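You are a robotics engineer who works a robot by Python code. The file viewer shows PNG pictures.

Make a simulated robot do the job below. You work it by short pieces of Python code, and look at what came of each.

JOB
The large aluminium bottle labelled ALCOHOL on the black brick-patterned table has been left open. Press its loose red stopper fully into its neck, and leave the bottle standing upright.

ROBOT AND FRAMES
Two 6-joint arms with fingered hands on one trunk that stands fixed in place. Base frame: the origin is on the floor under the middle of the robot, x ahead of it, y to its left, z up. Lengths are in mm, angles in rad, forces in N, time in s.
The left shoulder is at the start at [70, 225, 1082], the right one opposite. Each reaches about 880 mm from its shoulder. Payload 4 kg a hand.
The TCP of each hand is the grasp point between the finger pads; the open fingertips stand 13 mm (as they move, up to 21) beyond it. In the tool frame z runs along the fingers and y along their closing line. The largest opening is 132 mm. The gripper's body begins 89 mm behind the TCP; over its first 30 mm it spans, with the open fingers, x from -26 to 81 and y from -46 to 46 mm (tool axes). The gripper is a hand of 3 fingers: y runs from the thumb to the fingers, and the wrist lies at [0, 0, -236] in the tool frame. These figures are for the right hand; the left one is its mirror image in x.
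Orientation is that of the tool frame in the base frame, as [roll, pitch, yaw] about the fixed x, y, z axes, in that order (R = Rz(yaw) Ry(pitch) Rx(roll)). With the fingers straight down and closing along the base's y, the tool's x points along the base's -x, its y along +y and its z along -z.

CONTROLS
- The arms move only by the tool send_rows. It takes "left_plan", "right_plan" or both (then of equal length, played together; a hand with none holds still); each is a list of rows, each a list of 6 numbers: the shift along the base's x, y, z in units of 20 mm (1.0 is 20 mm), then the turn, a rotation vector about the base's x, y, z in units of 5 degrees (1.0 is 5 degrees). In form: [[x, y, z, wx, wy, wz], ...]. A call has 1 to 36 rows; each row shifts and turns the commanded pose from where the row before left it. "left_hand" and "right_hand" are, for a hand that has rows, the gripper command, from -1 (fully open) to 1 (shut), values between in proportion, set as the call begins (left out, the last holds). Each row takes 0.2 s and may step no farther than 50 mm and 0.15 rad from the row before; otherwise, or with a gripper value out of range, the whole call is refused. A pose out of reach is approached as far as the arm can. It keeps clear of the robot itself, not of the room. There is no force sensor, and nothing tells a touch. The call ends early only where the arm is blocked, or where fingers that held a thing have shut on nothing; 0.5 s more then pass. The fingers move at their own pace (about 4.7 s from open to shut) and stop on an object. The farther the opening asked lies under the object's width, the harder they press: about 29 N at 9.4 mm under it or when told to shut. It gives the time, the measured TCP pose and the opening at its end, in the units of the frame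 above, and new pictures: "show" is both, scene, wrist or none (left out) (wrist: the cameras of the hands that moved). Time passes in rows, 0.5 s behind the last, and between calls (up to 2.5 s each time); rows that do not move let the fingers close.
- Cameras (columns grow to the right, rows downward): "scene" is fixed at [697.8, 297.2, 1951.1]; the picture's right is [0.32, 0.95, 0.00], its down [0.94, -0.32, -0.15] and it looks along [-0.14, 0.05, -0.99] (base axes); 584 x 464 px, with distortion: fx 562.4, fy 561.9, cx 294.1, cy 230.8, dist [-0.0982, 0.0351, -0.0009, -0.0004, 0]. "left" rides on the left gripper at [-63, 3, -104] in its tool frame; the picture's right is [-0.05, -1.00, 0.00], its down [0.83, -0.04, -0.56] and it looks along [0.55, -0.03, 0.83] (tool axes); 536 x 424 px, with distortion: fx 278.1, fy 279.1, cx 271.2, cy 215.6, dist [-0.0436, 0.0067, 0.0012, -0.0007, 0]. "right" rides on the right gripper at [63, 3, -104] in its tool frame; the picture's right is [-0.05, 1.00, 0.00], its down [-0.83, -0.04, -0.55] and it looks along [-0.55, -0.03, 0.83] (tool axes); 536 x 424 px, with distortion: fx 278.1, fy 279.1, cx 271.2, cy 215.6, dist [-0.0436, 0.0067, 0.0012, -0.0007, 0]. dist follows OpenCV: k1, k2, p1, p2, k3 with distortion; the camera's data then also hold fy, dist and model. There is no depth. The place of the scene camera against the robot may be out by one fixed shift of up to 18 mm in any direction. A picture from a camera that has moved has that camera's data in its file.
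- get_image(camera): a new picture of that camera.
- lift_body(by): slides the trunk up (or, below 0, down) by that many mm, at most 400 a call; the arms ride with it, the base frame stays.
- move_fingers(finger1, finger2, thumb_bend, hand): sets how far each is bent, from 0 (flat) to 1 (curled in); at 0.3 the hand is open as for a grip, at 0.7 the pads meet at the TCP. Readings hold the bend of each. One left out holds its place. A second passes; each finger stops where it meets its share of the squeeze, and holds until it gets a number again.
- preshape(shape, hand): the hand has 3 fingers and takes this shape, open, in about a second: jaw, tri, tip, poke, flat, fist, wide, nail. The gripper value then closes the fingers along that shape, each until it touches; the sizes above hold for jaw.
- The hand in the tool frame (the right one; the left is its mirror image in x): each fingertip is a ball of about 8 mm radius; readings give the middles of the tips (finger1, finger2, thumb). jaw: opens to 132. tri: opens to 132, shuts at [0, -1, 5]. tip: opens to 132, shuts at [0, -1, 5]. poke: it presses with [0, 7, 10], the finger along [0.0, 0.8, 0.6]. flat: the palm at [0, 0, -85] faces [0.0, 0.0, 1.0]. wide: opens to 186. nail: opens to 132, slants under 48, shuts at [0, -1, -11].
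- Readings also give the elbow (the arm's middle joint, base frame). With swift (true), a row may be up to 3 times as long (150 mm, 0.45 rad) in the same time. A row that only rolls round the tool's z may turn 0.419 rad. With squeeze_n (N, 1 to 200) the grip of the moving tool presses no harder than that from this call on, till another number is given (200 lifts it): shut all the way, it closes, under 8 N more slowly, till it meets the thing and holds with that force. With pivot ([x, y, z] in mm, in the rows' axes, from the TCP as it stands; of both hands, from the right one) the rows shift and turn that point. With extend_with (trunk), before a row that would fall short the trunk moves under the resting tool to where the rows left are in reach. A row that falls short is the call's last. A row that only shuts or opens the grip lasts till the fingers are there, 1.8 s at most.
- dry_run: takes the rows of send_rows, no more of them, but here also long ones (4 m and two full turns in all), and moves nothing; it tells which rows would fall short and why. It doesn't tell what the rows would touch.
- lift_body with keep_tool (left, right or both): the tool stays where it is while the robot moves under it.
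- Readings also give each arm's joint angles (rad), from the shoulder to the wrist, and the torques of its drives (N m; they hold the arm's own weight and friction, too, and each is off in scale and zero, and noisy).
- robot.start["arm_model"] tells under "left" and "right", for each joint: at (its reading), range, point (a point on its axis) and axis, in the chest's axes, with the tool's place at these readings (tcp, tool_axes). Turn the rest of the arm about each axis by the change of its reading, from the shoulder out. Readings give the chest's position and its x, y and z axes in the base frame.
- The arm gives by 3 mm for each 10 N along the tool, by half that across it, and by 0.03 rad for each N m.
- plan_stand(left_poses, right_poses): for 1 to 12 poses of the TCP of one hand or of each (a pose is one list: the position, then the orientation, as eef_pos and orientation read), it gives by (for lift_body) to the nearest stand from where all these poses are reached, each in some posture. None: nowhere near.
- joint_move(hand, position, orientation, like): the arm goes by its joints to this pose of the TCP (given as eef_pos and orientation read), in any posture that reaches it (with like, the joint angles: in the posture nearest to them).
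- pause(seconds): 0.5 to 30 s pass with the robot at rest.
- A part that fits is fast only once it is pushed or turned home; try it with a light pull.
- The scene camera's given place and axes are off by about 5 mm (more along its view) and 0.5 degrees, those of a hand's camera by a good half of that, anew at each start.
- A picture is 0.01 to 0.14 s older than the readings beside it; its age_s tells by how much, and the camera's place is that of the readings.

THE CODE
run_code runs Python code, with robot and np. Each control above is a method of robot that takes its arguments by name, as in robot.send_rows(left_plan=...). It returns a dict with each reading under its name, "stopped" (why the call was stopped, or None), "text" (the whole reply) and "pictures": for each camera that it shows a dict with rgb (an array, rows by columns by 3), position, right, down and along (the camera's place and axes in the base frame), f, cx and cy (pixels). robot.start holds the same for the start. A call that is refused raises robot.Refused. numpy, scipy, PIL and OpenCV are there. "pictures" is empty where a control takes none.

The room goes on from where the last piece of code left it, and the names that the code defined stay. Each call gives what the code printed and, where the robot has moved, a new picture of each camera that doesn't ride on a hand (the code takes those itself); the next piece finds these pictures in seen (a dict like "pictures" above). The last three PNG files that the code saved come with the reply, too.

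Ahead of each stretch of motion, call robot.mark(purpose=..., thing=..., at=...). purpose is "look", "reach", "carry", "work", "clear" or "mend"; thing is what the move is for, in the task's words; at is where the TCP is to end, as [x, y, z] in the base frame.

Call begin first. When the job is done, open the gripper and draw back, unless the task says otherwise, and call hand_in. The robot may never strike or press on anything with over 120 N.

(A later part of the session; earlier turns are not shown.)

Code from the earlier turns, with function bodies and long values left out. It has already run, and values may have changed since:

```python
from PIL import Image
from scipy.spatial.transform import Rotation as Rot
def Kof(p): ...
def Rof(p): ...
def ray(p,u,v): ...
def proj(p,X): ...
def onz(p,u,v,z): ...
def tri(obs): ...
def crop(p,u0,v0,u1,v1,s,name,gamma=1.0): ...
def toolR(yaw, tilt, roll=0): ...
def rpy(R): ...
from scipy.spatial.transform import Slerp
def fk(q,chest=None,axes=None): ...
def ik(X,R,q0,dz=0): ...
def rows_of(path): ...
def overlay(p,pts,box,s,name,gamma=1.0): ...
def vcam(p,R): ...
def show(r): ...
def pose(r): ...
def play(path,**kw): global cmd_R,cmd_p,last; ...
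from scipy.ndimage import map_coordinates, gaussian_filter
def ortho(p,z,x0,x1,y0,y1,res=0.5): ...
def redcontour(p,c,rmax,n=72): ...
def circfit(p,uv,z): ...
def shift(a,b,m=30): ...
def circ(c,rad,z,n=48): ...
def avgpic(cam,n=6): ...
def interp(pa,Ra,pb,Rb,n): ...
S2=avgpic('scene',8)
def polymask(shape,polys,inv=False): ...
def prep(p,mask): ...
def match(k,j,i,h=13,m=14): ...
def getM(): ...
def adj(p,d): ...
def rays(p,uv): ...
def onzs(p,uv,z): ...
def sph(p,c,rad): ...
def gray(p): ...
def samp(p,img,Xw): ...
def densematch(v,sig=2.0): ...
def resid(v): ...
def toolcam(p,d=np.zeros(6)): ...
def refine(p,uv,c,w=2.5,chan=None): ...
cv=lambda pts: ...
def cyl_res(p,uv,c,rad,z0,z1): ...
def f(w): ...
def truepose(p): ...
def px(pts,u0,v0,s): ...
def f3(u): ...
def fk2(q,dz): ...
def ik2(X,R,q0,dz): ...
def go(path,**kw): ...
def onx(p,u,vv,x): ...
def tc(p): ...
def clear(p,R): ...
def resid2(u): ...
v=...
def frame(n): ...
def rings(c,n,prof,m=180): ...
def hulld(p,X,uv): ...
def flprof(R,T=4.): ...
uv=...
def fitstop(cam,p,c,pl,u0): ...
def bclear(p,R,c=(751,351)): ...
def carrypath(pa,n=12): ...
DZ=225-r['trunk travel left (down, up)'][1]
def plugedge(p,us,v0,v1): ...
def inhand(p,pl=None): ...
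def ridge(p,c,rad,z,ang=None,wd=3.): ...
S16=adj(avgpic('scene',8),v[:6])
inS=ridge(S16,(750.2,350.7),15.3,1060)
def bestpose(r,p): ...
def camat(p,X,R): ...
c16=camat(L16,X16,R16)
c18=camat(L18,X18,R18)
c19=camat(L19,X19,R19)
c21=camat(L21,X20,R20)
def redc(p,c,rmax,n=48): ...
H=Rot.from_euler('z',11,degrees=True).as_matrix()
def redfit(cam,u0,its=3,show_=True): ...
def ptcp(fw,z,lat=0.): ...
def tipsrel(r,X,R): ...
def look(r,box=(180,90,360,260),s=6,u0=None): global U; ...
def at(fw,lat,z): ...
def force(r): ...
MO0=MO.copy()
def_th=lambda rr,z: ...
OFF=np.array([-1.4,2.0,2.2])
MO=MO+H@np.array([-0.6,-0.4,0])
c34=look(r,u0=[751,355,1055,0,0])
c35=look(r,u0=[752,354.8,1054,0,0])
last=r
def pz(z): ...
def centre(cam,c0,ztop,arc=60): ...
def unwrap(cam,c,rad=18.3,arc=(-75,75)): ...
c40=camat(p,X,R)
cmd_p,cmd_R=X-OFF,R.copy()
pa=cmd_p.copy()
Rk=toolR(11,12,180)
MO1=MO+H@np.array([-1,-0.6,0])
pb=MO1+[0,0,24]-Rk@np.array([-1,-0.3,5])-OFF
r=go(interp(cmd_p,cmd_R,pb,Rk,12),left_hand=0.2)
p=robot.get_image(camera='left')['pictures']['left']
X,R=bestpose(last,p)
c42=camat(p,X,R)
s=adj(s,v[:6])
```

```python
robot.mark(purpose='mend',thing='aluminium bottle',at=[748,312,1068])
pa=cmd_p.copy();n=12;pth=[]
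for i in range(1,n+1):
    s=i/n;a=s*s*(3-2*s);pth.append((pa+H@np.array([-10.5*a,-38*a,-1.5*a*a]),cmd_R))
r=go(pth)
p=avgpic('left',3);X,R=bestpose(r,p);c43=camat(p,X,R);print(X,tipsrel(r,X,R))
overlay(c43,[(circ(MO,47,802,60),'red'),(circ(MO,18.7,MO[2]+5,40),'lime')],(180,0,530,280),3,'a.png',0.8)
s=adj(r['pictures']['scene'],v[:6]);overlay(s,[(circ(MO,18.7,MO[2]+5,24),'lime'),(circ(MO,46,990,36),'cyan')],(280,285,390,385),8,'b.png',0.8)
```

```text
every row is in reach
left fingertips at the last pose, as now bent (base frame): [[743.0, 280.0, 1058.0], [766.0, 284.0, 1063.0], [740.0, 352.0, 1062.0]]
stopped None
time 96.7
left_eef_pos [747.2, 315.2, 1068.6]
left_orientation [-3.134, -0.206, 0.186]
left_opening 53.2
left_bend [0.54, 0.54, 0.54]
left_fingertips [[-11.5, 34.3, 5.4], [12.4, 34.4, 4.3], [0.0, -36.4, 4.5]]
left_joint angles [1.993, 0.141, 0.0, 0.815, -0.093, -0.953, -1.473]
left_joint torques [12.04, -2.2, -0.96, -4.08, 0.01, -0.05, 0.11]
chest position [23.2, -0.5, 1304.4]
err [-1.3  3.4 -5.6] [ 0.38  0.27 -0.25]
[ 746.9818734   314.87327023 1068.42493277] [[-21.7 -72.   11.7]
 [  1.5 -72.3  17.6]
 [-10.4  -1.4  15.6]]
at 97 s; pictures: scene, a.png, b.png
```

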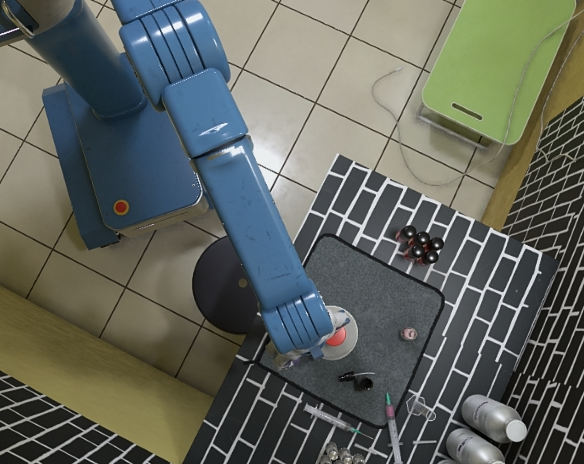

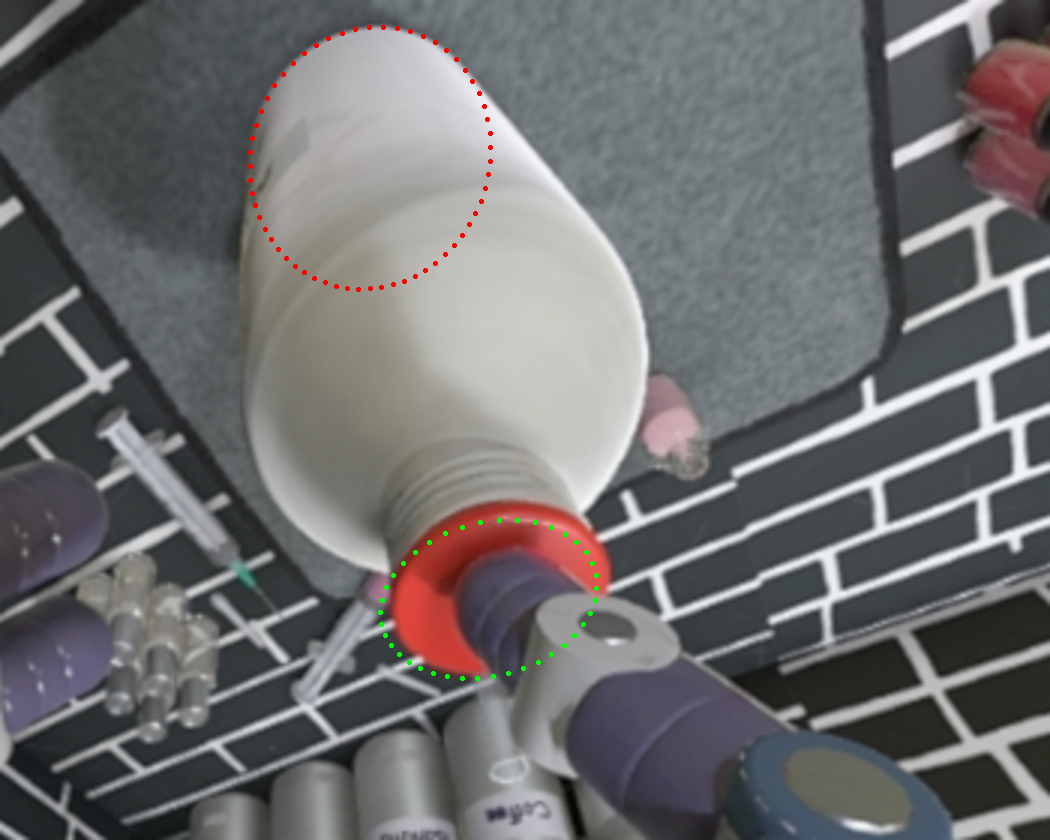

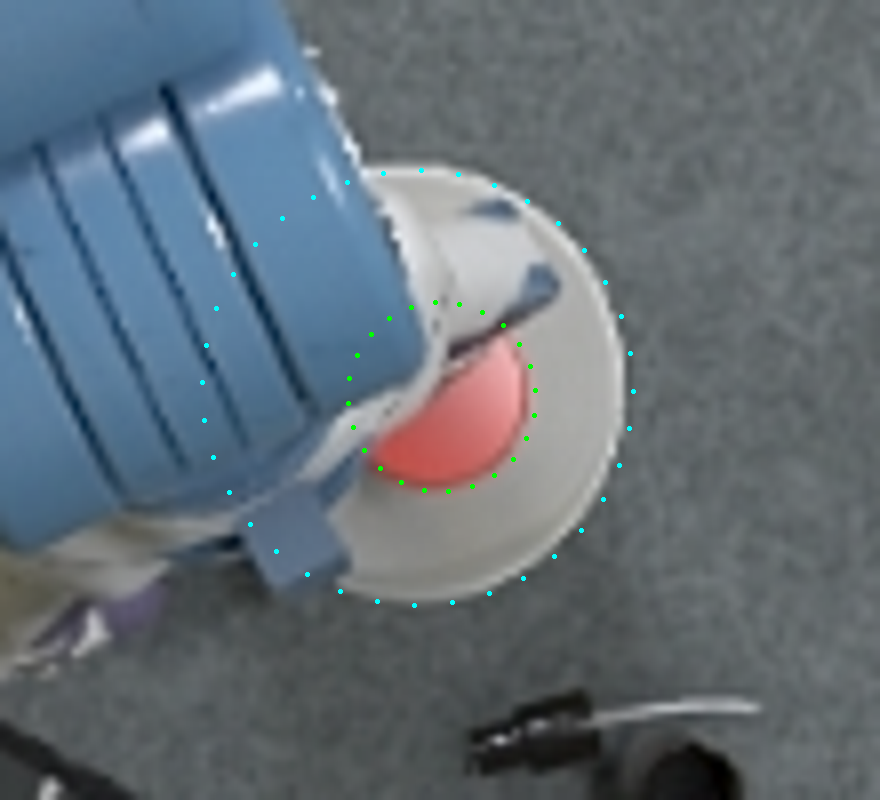

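```python
p=avgpic('left',12);c43=camat(p,X,R)
def groove(cam,c,ztop):
    d=cam['position'][:2]-c[:2];a0=np.arctan2(d[1],d[0]);zs=np.arange(8,-22,-.05);A,Z=np.meshgrid(a0+np.radians(np.linspace(-25,25,60)),MO[2]+zs)
    W=np.dstack([c[0]+18.3*np.cos(A),c[1]+18.3*np.sin(A),Z]);im=samp(cam,cam['rgb'].astype(np.float32),W).mean(1);g=im@[.3,.59,.11]
    hp=gaussian_filter(g,6)-gaussian_filter(g,40);from scipy.signal import find_peaks
    pk,_=find_peaks(-hp,prominence=.8);gg=np.gradient(gaussian_filter(im[:,1],6));pe,_=find_peaks(gg,height=.3*gg.max())
    print('dark lines',zs[pk].round(2),'edges',zs[pe].round(2),'view',np.degrees(np.arctan2(np.linalg.norm(d)-18.3,cam['position'][2]-MO[2])).round(1))
groove(c19,MO0,0);groove(c18,MO0,0);groove(c21,MO0,0)
ims=[unwrap(c19,MO0)]
for cm,f,l in [(c34,1,0),(c35,-8,2),(c43,-2,1)]:
    c=centre(cm,MO+H@[f,l,0],MO[2]+6.8,(-55,55));groove(cm,c,0);ims.append(unwrap(cm,c))
Image.fromarray(np.hstack(ims)).save('a.png');crop(c43,295,130,395,230,10,'b.png',0.9)
```

```text
dark lines [  4.8   -2.65  -6.4  -10.   -14.6 ] edges [3.8 1.3] view 33.0
dark lines [  5.2  -1.4  -5.1  -8.6 -13.1] edges [ 4.5   2.5  -2.45 -5.9  -9.45] view 33.0
dark lines [  4.7    1.85  -2.45  -6.15  -9.9  -13.8 ] edges [3.7] view 33.8
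[1.7 0.2 6.8] 0.32
dark lines [  3.05  -3.6   -7.3  -10.95 -15.55] edges [1.1] view 28.4
[-8.6  3.2  6.8] 0.46
dark lines [  3.1   -2.05  -5.5   -8.6  -12.9 ] edges [1.8] view 29.5
[-2.1  1.5  6.8] 0.41
dark lines [  2.85  -2.2   -6.05  -9.65 -13.8 ] edges [1.7] view 37.5
at 97 s; pictures: a.png, b.png
```

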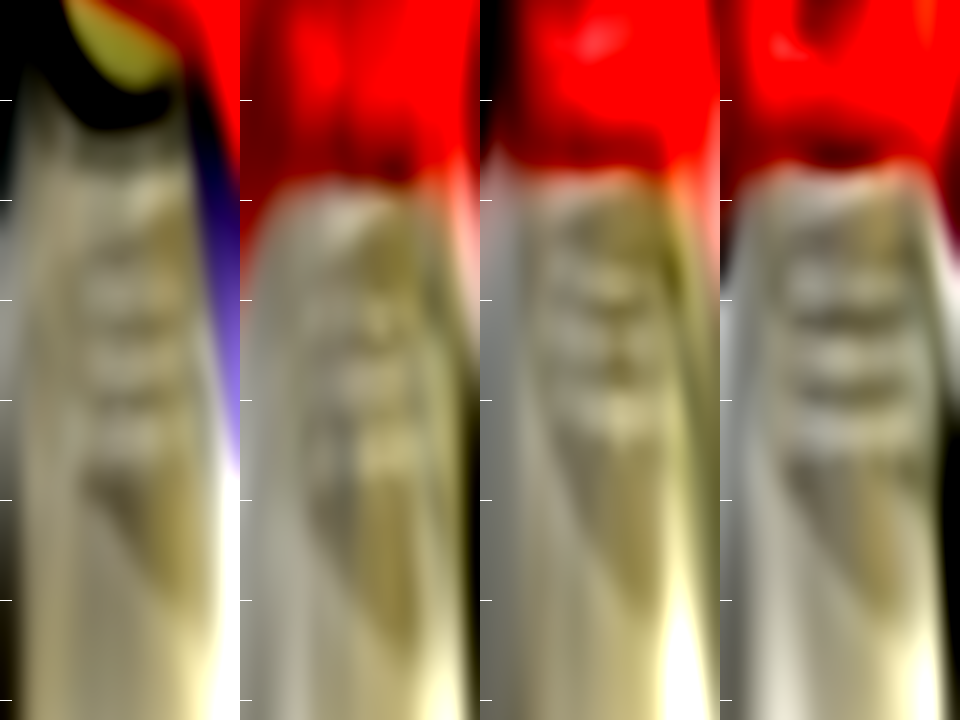

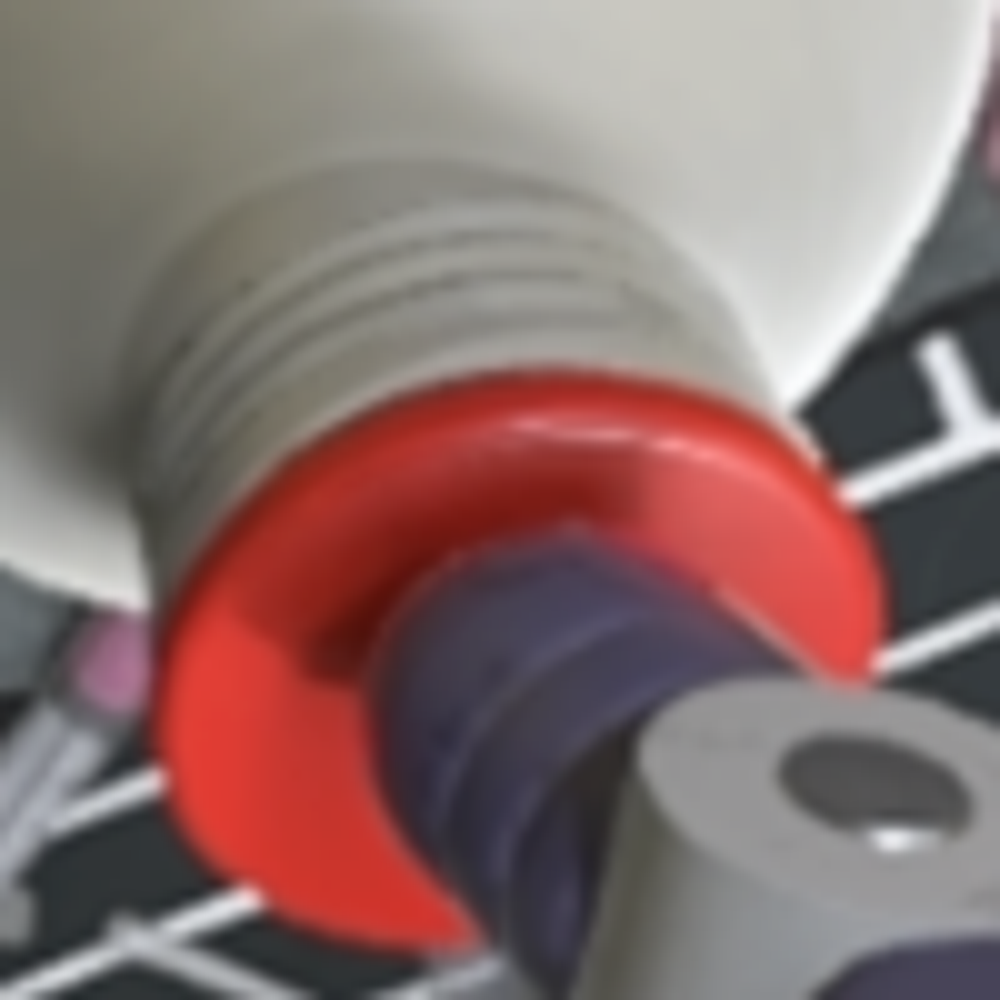

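```python
robot.mark(purpose='work',thing='red stopper',at=[749,354,1058])
pa=cmd_p.copy()
r=go([(pa+[0,0,z],cmd_R) for z in (4,9,15)])
p=avgpic('left',10);X,R=bestpose(r,p);c44=camat(p,X,R);print(X,X-cmd_p,tipsrel(r,X,R))
c=centre(c44,MO+H@[-2,1,0],MO[2]+6.8,(-55,55));groove(c44,c,0);redfit(c44,[*c,1055,0,0],4)
crop(c44,270,90,400,220,8,'a.png',0.9)
```

```text
every row is in reach
left fingertips at the last pose, as now bent (base frame): [[743.0, 280.0, 1073.0], [766.0, 284.0, 1078.0], [741.0, 350.0, 1077.0]]
stopped None
time 97.7
left_eef_pos [747.8, 315.0, 1079.7]
left_orientation [-3.135, -0.21, 0.189]
left_opening 52.5
left_bend [0.54, 0.54, 0.54]
left_fingertips [[-11.5, 34.3, 5.4], [12.4, 34.4, 4.3], [0.0, -36.4, 4.5]]
left_joint angles [2.019, 0.143, 0.0, 0.831, -0.094, -0.958, -1.471]
left_joint torques [14.36, -3.07, -0.94, -6.11, -0.03, 0.16, 0.02]
chest position [23.8, -0.2, 1304.3]
err [-0.7  3.2 -9.5] [ 0.37  0.04 -0.09]
[ 747.42494594  315.11473036 1079.95081809] [-1.0283233   3.31912741 -9.2478316 ] [[-21.1 -71.9  23.2]
 [  2.  -72.1  29.3]
 [-10.   -1.2  27. ]]
[-0.3 -1.7  6.8] 0.24
dark lines [  3.2   -2.35  -6.05  -9.8  -14.65] edges [1.75] view 35.0
top [ 751.9  353.3 1054. ] rel [ 0.8 -1.   5.2] tilt [1.  0.8] end rel [  1.1  -0.8 -14.8] 0.26 48
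at 98 s; pictures: scene, a.png
```

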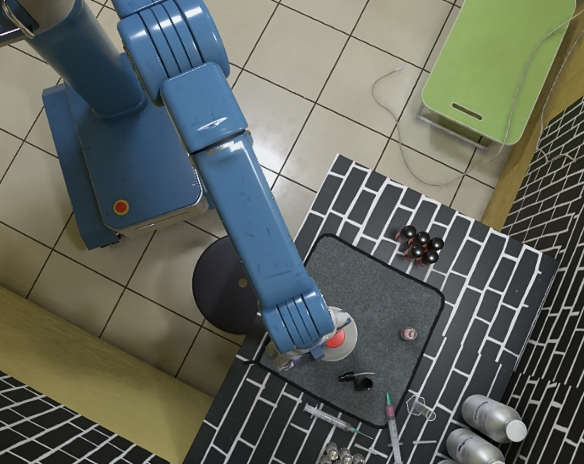

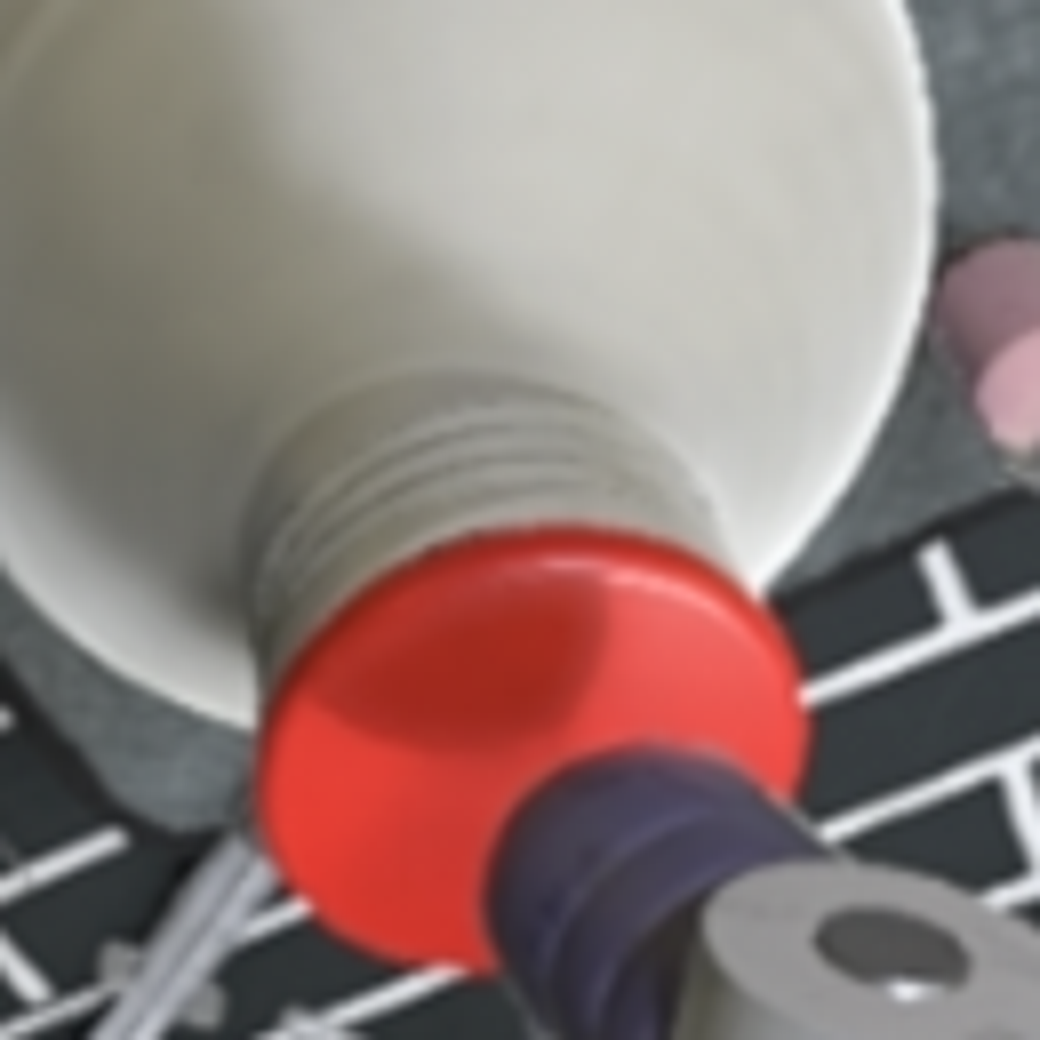

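```python
OFF=np.array([-1.0,2.8,-9.2]);MO=MO+H@np.array([0.2,-1.3,0])
pg=MO+[0,0,4.6]-R@np.array([-1,-0.5,4.8])-OFF;pa=cmd_p.copy();d=pg-pa;print(d);assert np.linalg.norm(d)<50
r=go([(pa+d*np.array([a,a,b]),cmd_R) for a,b in [(.15,0),(.45,0),(.75,0),(.95,.05),(1,.25),(1,.55),(1,.85),(1,1)]])
p=avgpic('left',10);X,R=bestpose(r,p);c45=camat(p,X,R);print(X,X-cmd_p,tipsrel(r,X,R))
c=centre(c45,MO,MO[2]+6.8,(-55,55));groove(c45,c,0);redfit(c45,[*c,1055,0,0],4)
crop(c45,150,110,400,290,4,'a.png',0.9)
```

```text
[  4.05286617  37.8240675  -21.69935117]
every row is in reach
left fingertips at the last pose, as now bent (base frame): [[747.0, 317.0, 1052.0], [770.0, 322.0, 1057.0], [745.0, 388.0, 1055.0]]
stopped None
time 100.2
left_eef_pos [751.7, 351.8, 1060.0]
left_orientation [-3.135, -0.197, 0.187]
left_opening 52.5
left_bend [0.54, 0.54, 0.54]
left_fingertips [[-11.5, 34.3, 5.4], [12.4, 34.4, 4.3], [0.0, -36.4, 4.5]]
left_joint angles [1.925, 0.201, 0.0, 0.696, -0.084, -1.007, -1.543]
left_joint torques [14.3, -3.2, -0.93, -5.81, -0.07, 0.14, 0.04]
chest position [25.4, -0.0, 1304.3]
err [-0.8  2.2 -7.5] [ 0.23  0.77 -0.21]
[ 751.22235988  351.9076827  1060.41225017] [-1.28377554  2.28801224 -7.08704835] [[-10.8 -35.2   3.8]
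 [ 12.5 -35.4   9.6]
 [  0.6  35.4   7.5]]
[-0.5 -0.3  6.8] 0.21
dark lines [  3.15  -2.5   -5.95  -9.65 -14.2 ] edges [1.95] view 32.5
top [ 751.7  352.8 1054.2] rel [ 0.3 -0.2  5.4] tilt [0.7 0.3] end rel [  0.5  -0.1 -14.6] 0.16 62
at 100 s; pictures: scene, a.png
```

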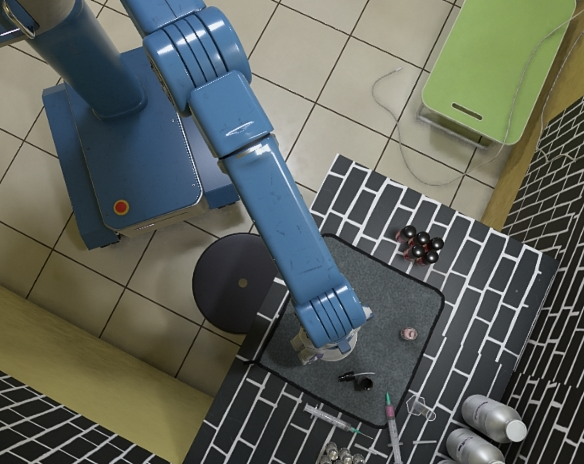

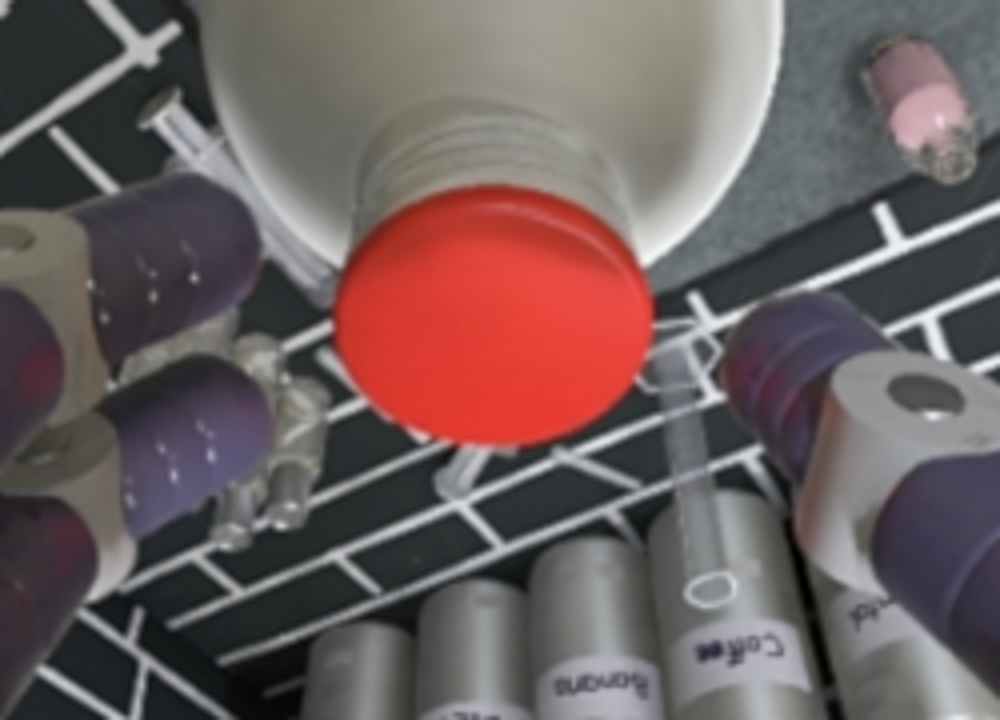

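```python
pa=cmd_p+[0,0,-3.2]
r=go([(pa,cmd_R)]*5,left_hand=0.55,squeeze_n=4)
def chk(r,name):
    p=avgpic('left',6);X,R=bestpose(r,p);cam=camat(p,X,R);print(X,X-cmd_p,tipsrel(r,X,R))
    t,n=redfit(cam,[*MO[:2],1056,0,0],5);groove(cam,t[:2]-[.7,.1],0);crop(cam,150,110,400,290,4,name,0.9);return cam
c46=chk(r,'a.png');tau0=np.array(r['left_joint torques'])
assert r['stopped'] is None
r=go([(pa+[0,0,z],cmd_R) for z in (2,4,6)])
print('force',force(r));c47=chk(r,'b.png')
```

```text
every row is in reach
left fingertips at the last pose, as now bent (base frame): [[747.0, 317.0, 1048.0], [770.0, 322.0, 1053.0], [745.0, 388.0, 1052.0]]
stopped None
time 101.5
left_eef_pos [750.5, 352.2, 1057.1]
left_orientation [-3.135, -0.197, 0.187]
left_opening 31.7
left_bend [0.6, 0.61, 0.6]
left_fingertips [[-12.5, 23.5, 5.3], [12.6, 24.3, 5.3], [-0.4, -24.9, 4.2]]
left_joint angles [1.92, 0.201, 0.0, 0.7, -0.082, -0.998, -1.543]
left_joint torques [14.6, -3.43, -0.92, -5.92, -0.03, 0.14, 0.04]
chest position [25.5, 0.1, 1304.3]
err [-2.   2.6 -7.2] [ 0.23  0.77 -0.21]
[ 750.23907513  351.85644988 1056.51195456] [-2.26706029  2.23677943 -7.78734396] [[-12.7 -24.3  -0.1]
 [ 11.9 -25.2   4.8]
 [ -0.9  24.1   3.7]]
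top [ 751.7  352.1 1053.8] rel [ 0.1 -0.9  5. ] tilt [ 1.8 -0.1] end rel [  0.7  -0.9 -15. ] 0.45 62
dark lines [  2.3   -3.3   -6.8  -10.6  -14.75] edges [1.05] view 33.8
every row is in reach
left fingertips at the last pose, as now bent (base frame): [[745.0, 327.0, 1054.0], [768.0, 332.0, 1059.0], [747.0, 377.0, 1058.0]]
stopped None
time 102.7
left_eef_pos [752.2, 353.6, 1062.0]
left_orientation [-3.135, -0.197, 0.187]
left_opening 31.1
left_bend [0.6, 0.62, 0.61]
left_fingertips [[-12.5, 23.5, 5.3], [11.8, 21.2, 5.1], [0.5, -24.8, 4.4]]
left_joint angles [1.925, 0.201, 0.0, 0.689, -0.084, -1.014, -1.543]
left_joint torques [15.01, -3.3, -0.96, -6.07, -0.05, 0.26, 0.05]
chest position [25.5, 0.1, 1304.4]
err [-0.3  4.  -8.3] [ 0.23  0.77 -0.21]
force [-0.1 -0.2 -0.5]
[ 751.52011843  353.04776802 1062.52025368] [-0.98601699  3.42809756 -7.77904484] [[-11.2 -23.3   5.9]
 [ 12.6 -21.1  10.9]
 [  1.5  24.9   9.7]]
top [ 753.3  353.4 1053.1] rel [1.9 0.1 4.3] tilt [1.  0.3] end rel [  2.3   0.2 -15.7] 0.78 60
dark lines [  1.85  -4.    -7.45 -11.3  -15.55] edges [0.55] view 32.4
at 103 s; pictures: scene, a.png, b.png
```

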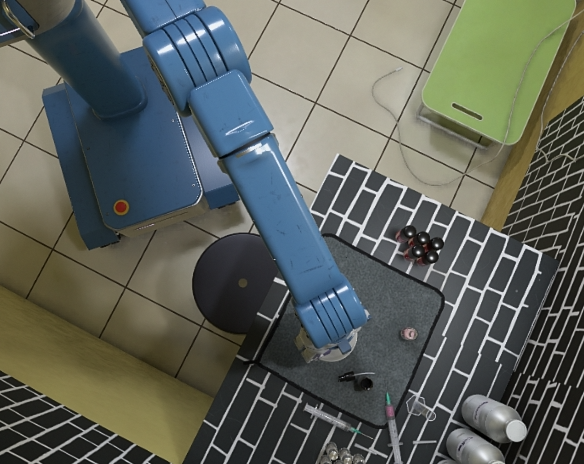

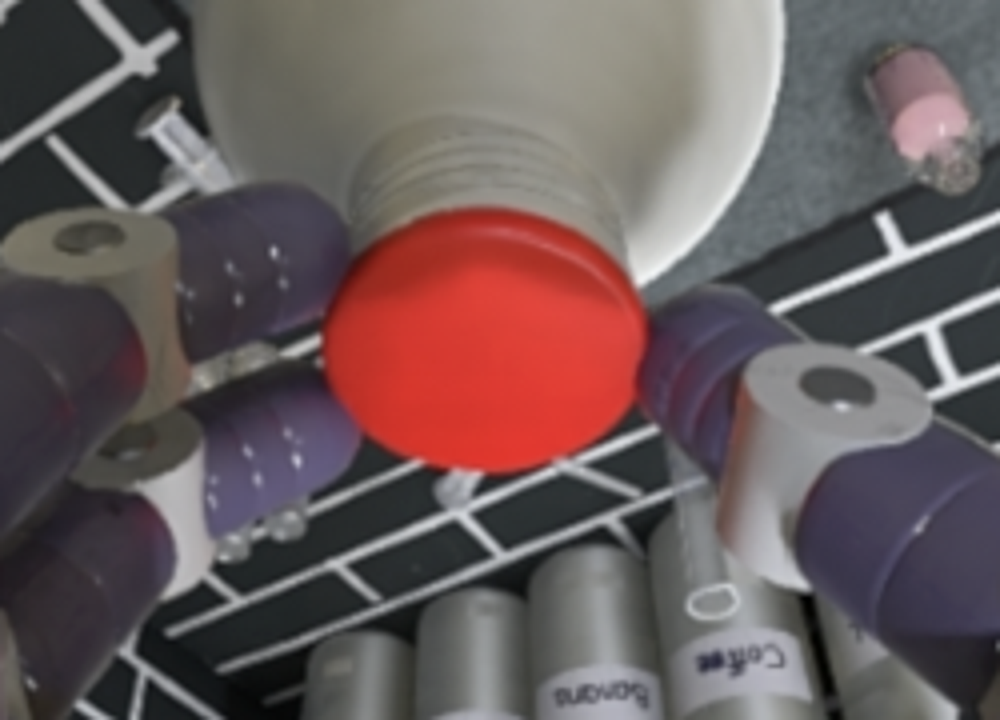

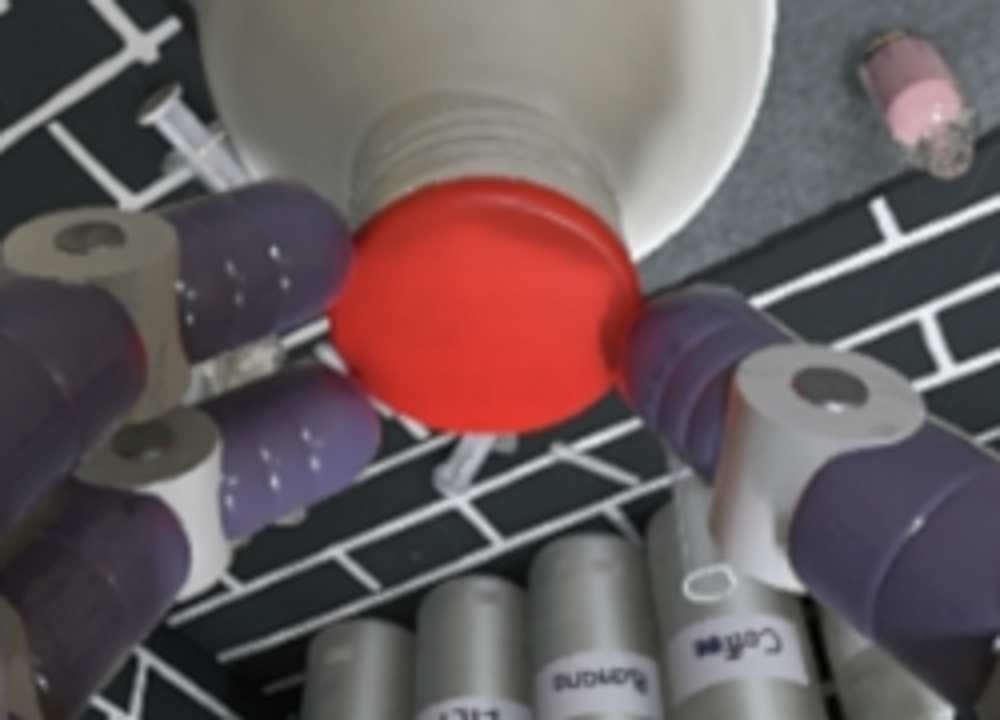

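```python
OFF=np.array([-1.3,2.8,-8.0]);Rb=toolR(11,37,180)
pe=MO+H@np.array([-85,0,4]);pa=cmd_p.copy();n=10;sl=Slerp([0,1],Rot.from_matrix([cmd_R,Rb]))
pth=[(pa,cmd_R),(pa+[0,0,1],cmd_R)];q=np.array(last['left_joint angles'])
for i in range(1,n+1):
    s=i/n;a=s*s*(3-2*s);p=pa+(pe-OFF-pa)*np.array([a,a,a*a]);pth.append((p,sl(a).as_matrix()))
    q,e=ik2(p+OFF,pth[-1][1],q,DZ);print(q.round(2),round(e,1),round(bclear(p+OFF,pth[-1][1],MO[:2])))
robot.mark(purpose='clear',thing='red stopper',at=[float(x) for x in pe.round()])
r=go(pth,left_hand=-0.4)
p=avgpic('left',12);X,R=bestpose(r,p);c48=camat(p,X,R)
uv=proj(c48,MO)[0].astype(int);print(uv)
crop(c48,uv[0]-45,uv[1]-45,uv[0]+45,uv[1]+30,12,'a.png',0.9).rotate(180).save('a.png')
crop(c48,0,0,536,424,2,'b.png').rotate(180).save('b.png')
groove(c48,MO,0)
```

```text
[ 1.97  0.21  0.    0.77 -0.09 -0.94 -1.53] 0.0 0
[ 2.03  0.21  0.    0.91 -0.12 -0.84 -1.52] 0.0 -6
[ 2.11  0.22  0.    1.07 -0.16 -0.7  -1.48] 0.0 -15
[ 2.18  0.23  0.    1.24 -0.23 -0.56 -1.43] 0.0 -16
[ 2.24  0.25  0.    1.39 -0.34 -0.41 -1.32] 0.0 -4
[ 2.29  0.26  0.    1.53 -0.56 -0.27 -1.12] 0.0 9
[ 2.32  0.28  0.    1.64 -1.02 -0.18 -0.67] 0.0 20
[ 2.35  0.29  0.    1.72 -1.71 -0.15  0.01] 0.0 30
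[ 2.36  0.3   0.    1.77 -2.15 -0.18  0.44] 0.0 36
[ 2.36  0.3   0.    1.79 -2.27 -0.2   0.56] 0.0 39
left hand would fall short: row 10 (row 10: the arm can't take that pose from this posture; short by 5.0 mm and 0.017 rad; another posture of the arm reaches the last pose; with extend_with the robot looks for a place from which the rows are in reach)
left fingertips at the last pose, as now bent (base frame): [[666.0, 312.0, 1041.0], [684.0, 319.0, 1056.0], [666.0, 361.0, 1050.0]]
Traceback (most recent call last):
  File "code82", line 9, in <module>
    r=go(pth,left_hand=-0.4)
  File "code25", line 15, in go
    assert 'every row' in t
           ^^^^^^^^^^^^^^^^
AssertionError
at 103 s; pictures: scene
```

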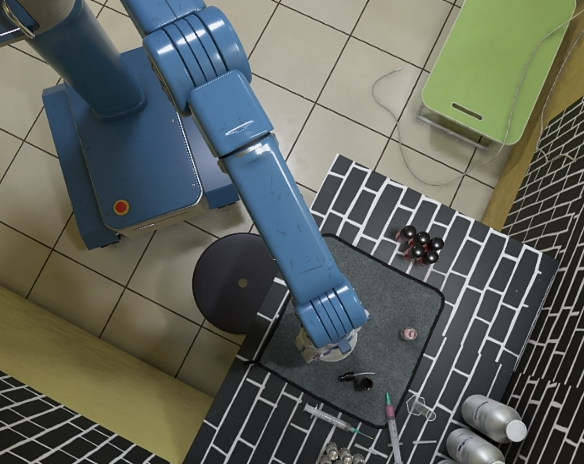

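```python
Rb=toolR(11,28,180);pe=MO+H@np.array([-92,0,0]);n=10;sl=Slerp([0,1],Rot.from_matrix([cmd_R,Rb]))
pa=cmd_p+[0,0,8];pth=[(cmd_p+[0,0,z],cmd_R) for z in (1,4,8)];q=np.array(last['left_joint angles'])
for i in range(1,n+1):
    s=i/n;a=s*s*(3-2*s);p=pa+(pe-OFF-pa)*np.array([a,a,a*a]);pth.append((p,sl(a).as_matrix()))
    q,e=ik2(p+OFF,pth[-1][1],q,DZ)
print(q.round(2),round(bclear(p+OFF,Rb,MO[:2])))
robot.mark(purpose='clear',thing='red stopper',at=[float(x) for x in pe.round()])
r=go(pth,left_hand=-0.4,squeeze_n=200)
p=avgpic('left',12);X,R=bestpose(r,p);c48=camat(p,X,R)
uv=proj(c48,MO)[0].astype(int);print(uv)
crop(c48,uv[0]-45,uv[1]-45,uv[0]+45,uv[1]+30,12,'a.png',0.9).rotate(180).save('a.png')
crop(c48,0,0,536,424,2,'b.png').rotate(180).save('b.png')
groove(c48,MO,0);groove(c16,MO0,0)
```

```text
[ 2.35  0.29  0.    1.69 -0.94 -0.21 -0.75] 45
every row is in reach
left fingertips at the last pose, as now bent (base frame): [[657.0, 311.0, 1038.0], [678.0, 318.0, 1050.0], [658.0, 360.0, 1045.0]]
stopped None
time 107.6
left_eef_pos [660.6, 336.2, 1046.9]
left_orientation [-3.139, -0.475, 0.188]
left_opening 88.4
left_bend [0.42, 0.42, 0.44]
left_fingertips [[-12.7, 54.3, 5.2], [11.9, 54.0, 5.1], [0.6, -55.1, 4.1]]
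left_joint angles [2.351, 0.291, 0.0, 1.688, -0.874, -0.218, -0.824]
left_joint torques [11.09, -3.94, -0.92, -4.63, -0.05, 0.39, 0.02]
chest position [25.4, -0.1, 1304.3]
err [-1.8  3.6 -9.9] [-0.02  0.8  -0.16]
[265 269]
dark lines [  1.    -4.45  -8.15 -11.75 -15.85] edges [ 6.   -0.05 -5.45] view 70.3
dark lines [  3.75  -3.95  -9.8  -12.85] edges [2.7] view 54.6
at 108 s; pictures: scene, a.png, b.png
```

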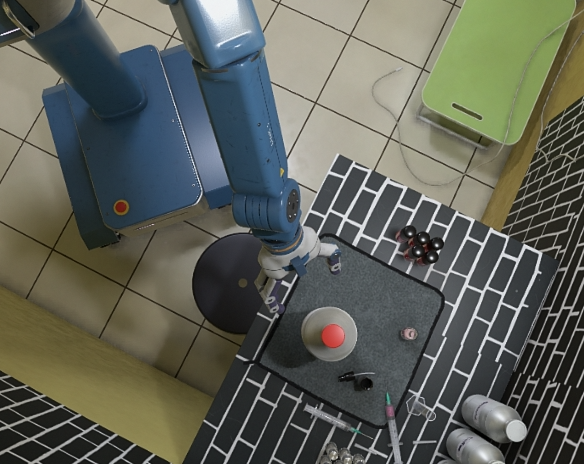

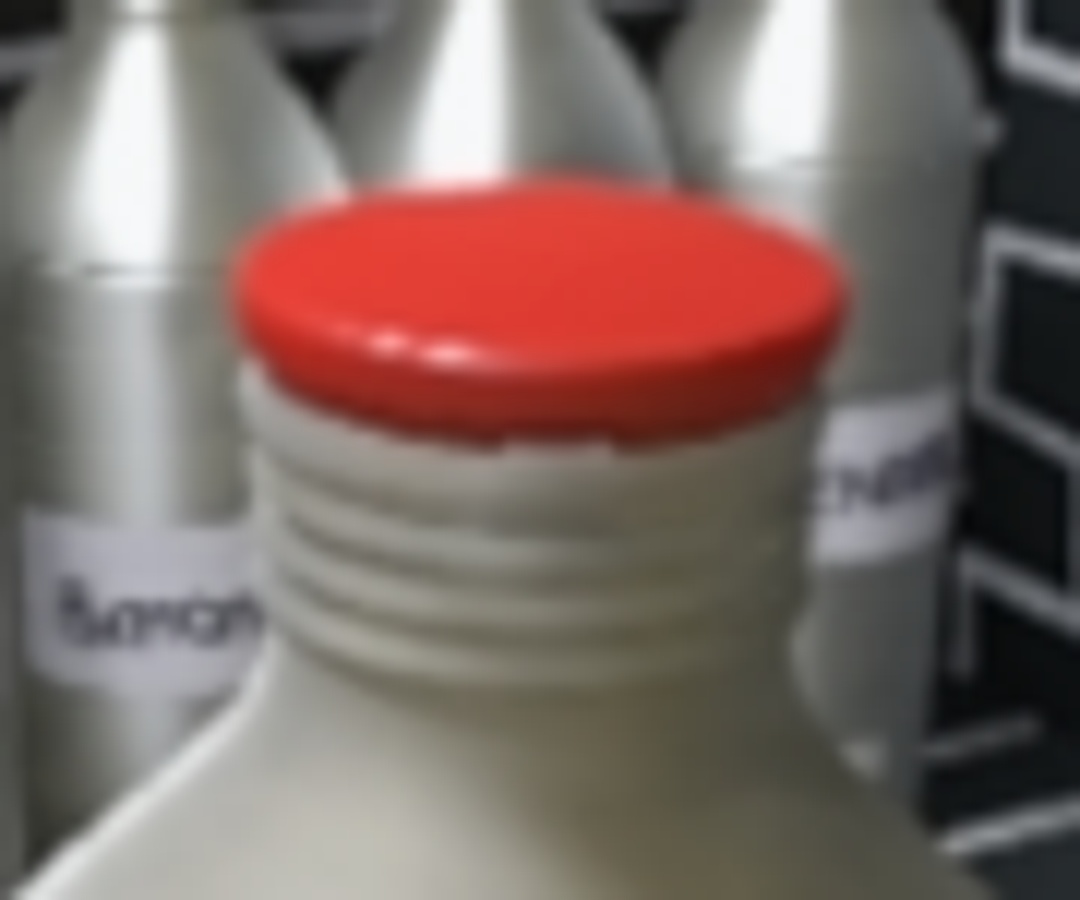

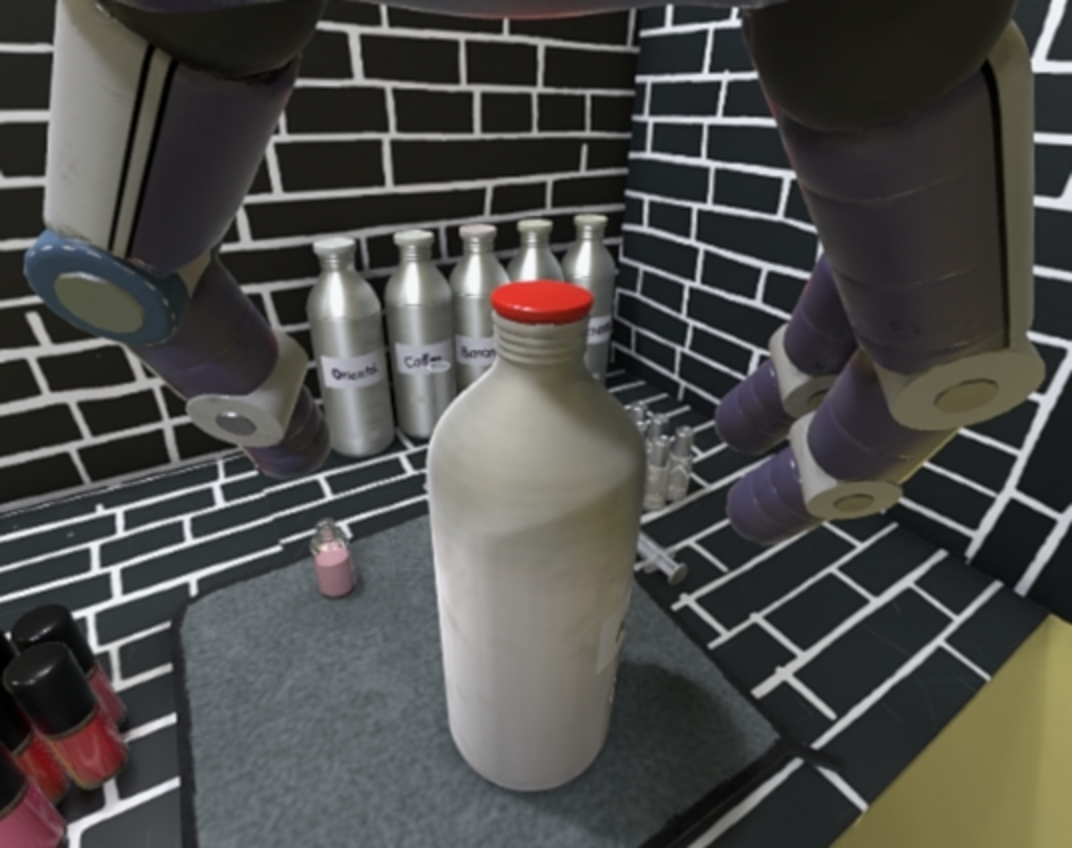

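```python
Sf=adj(avgpic('scene',8),v[:6])
print('stopper',circfit(Sf,redcontour(Sf,(332.5,335),18),1054).round(1),'mouth at start',circfit(S16,inS,1048.8).round(1))
a=np.hstack([S2['rgb'][150:464,190:560],Sf['rgb'][150:464,190:560]]);Image.fromarray(a).resize((a.shape[1]*2,a.shape[0]*2),Image.BICUBIC).save('a.png')
def body_un(cam,c):
    A,Z=np.meshgrid(np.radians(np.linspace(200,290,540)),np.arange(960,805,-.5));W=np.dstack([c[0]+46.5*np.cos(A),c[1]+46.5*np.sin(A),Z])
    im=samp(cam,cam['rgb'],W).astype(float);return np.clip((im-im[150:,50:300].mean())*3+150,0,255).astype(np.uint8)
Image.fromarray(np.vstack([body_un(c16,MO0),body_un(c48,MO)])).save('b.png')
```

```text
stopper [751.9 350.   37.4   0.3] mouth at start [751.4 351.2  30.6   0.1]
at 108 s; pictures: a.png, b.png
```

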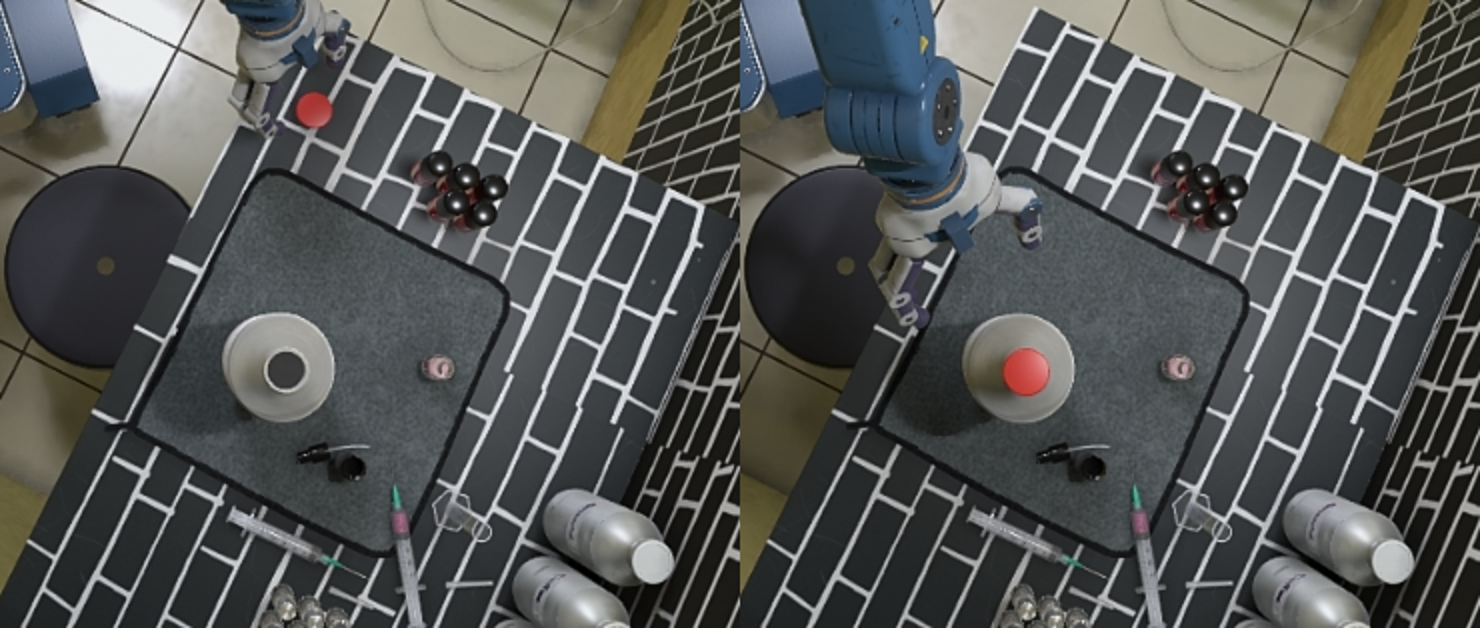

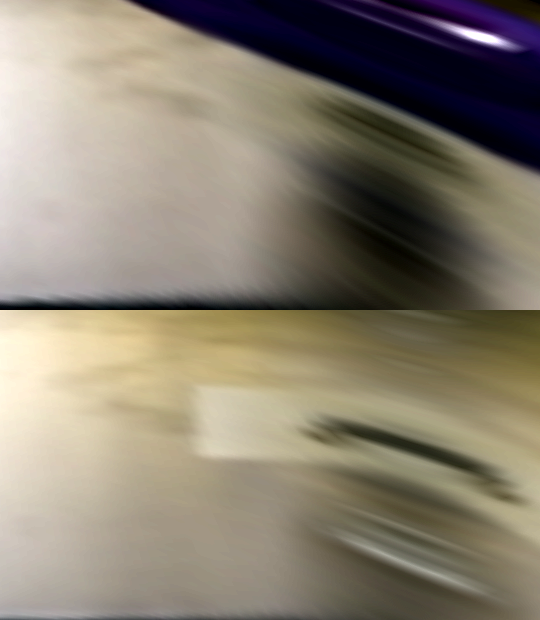

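Request:
hand_in()

```text
Handed in.
```

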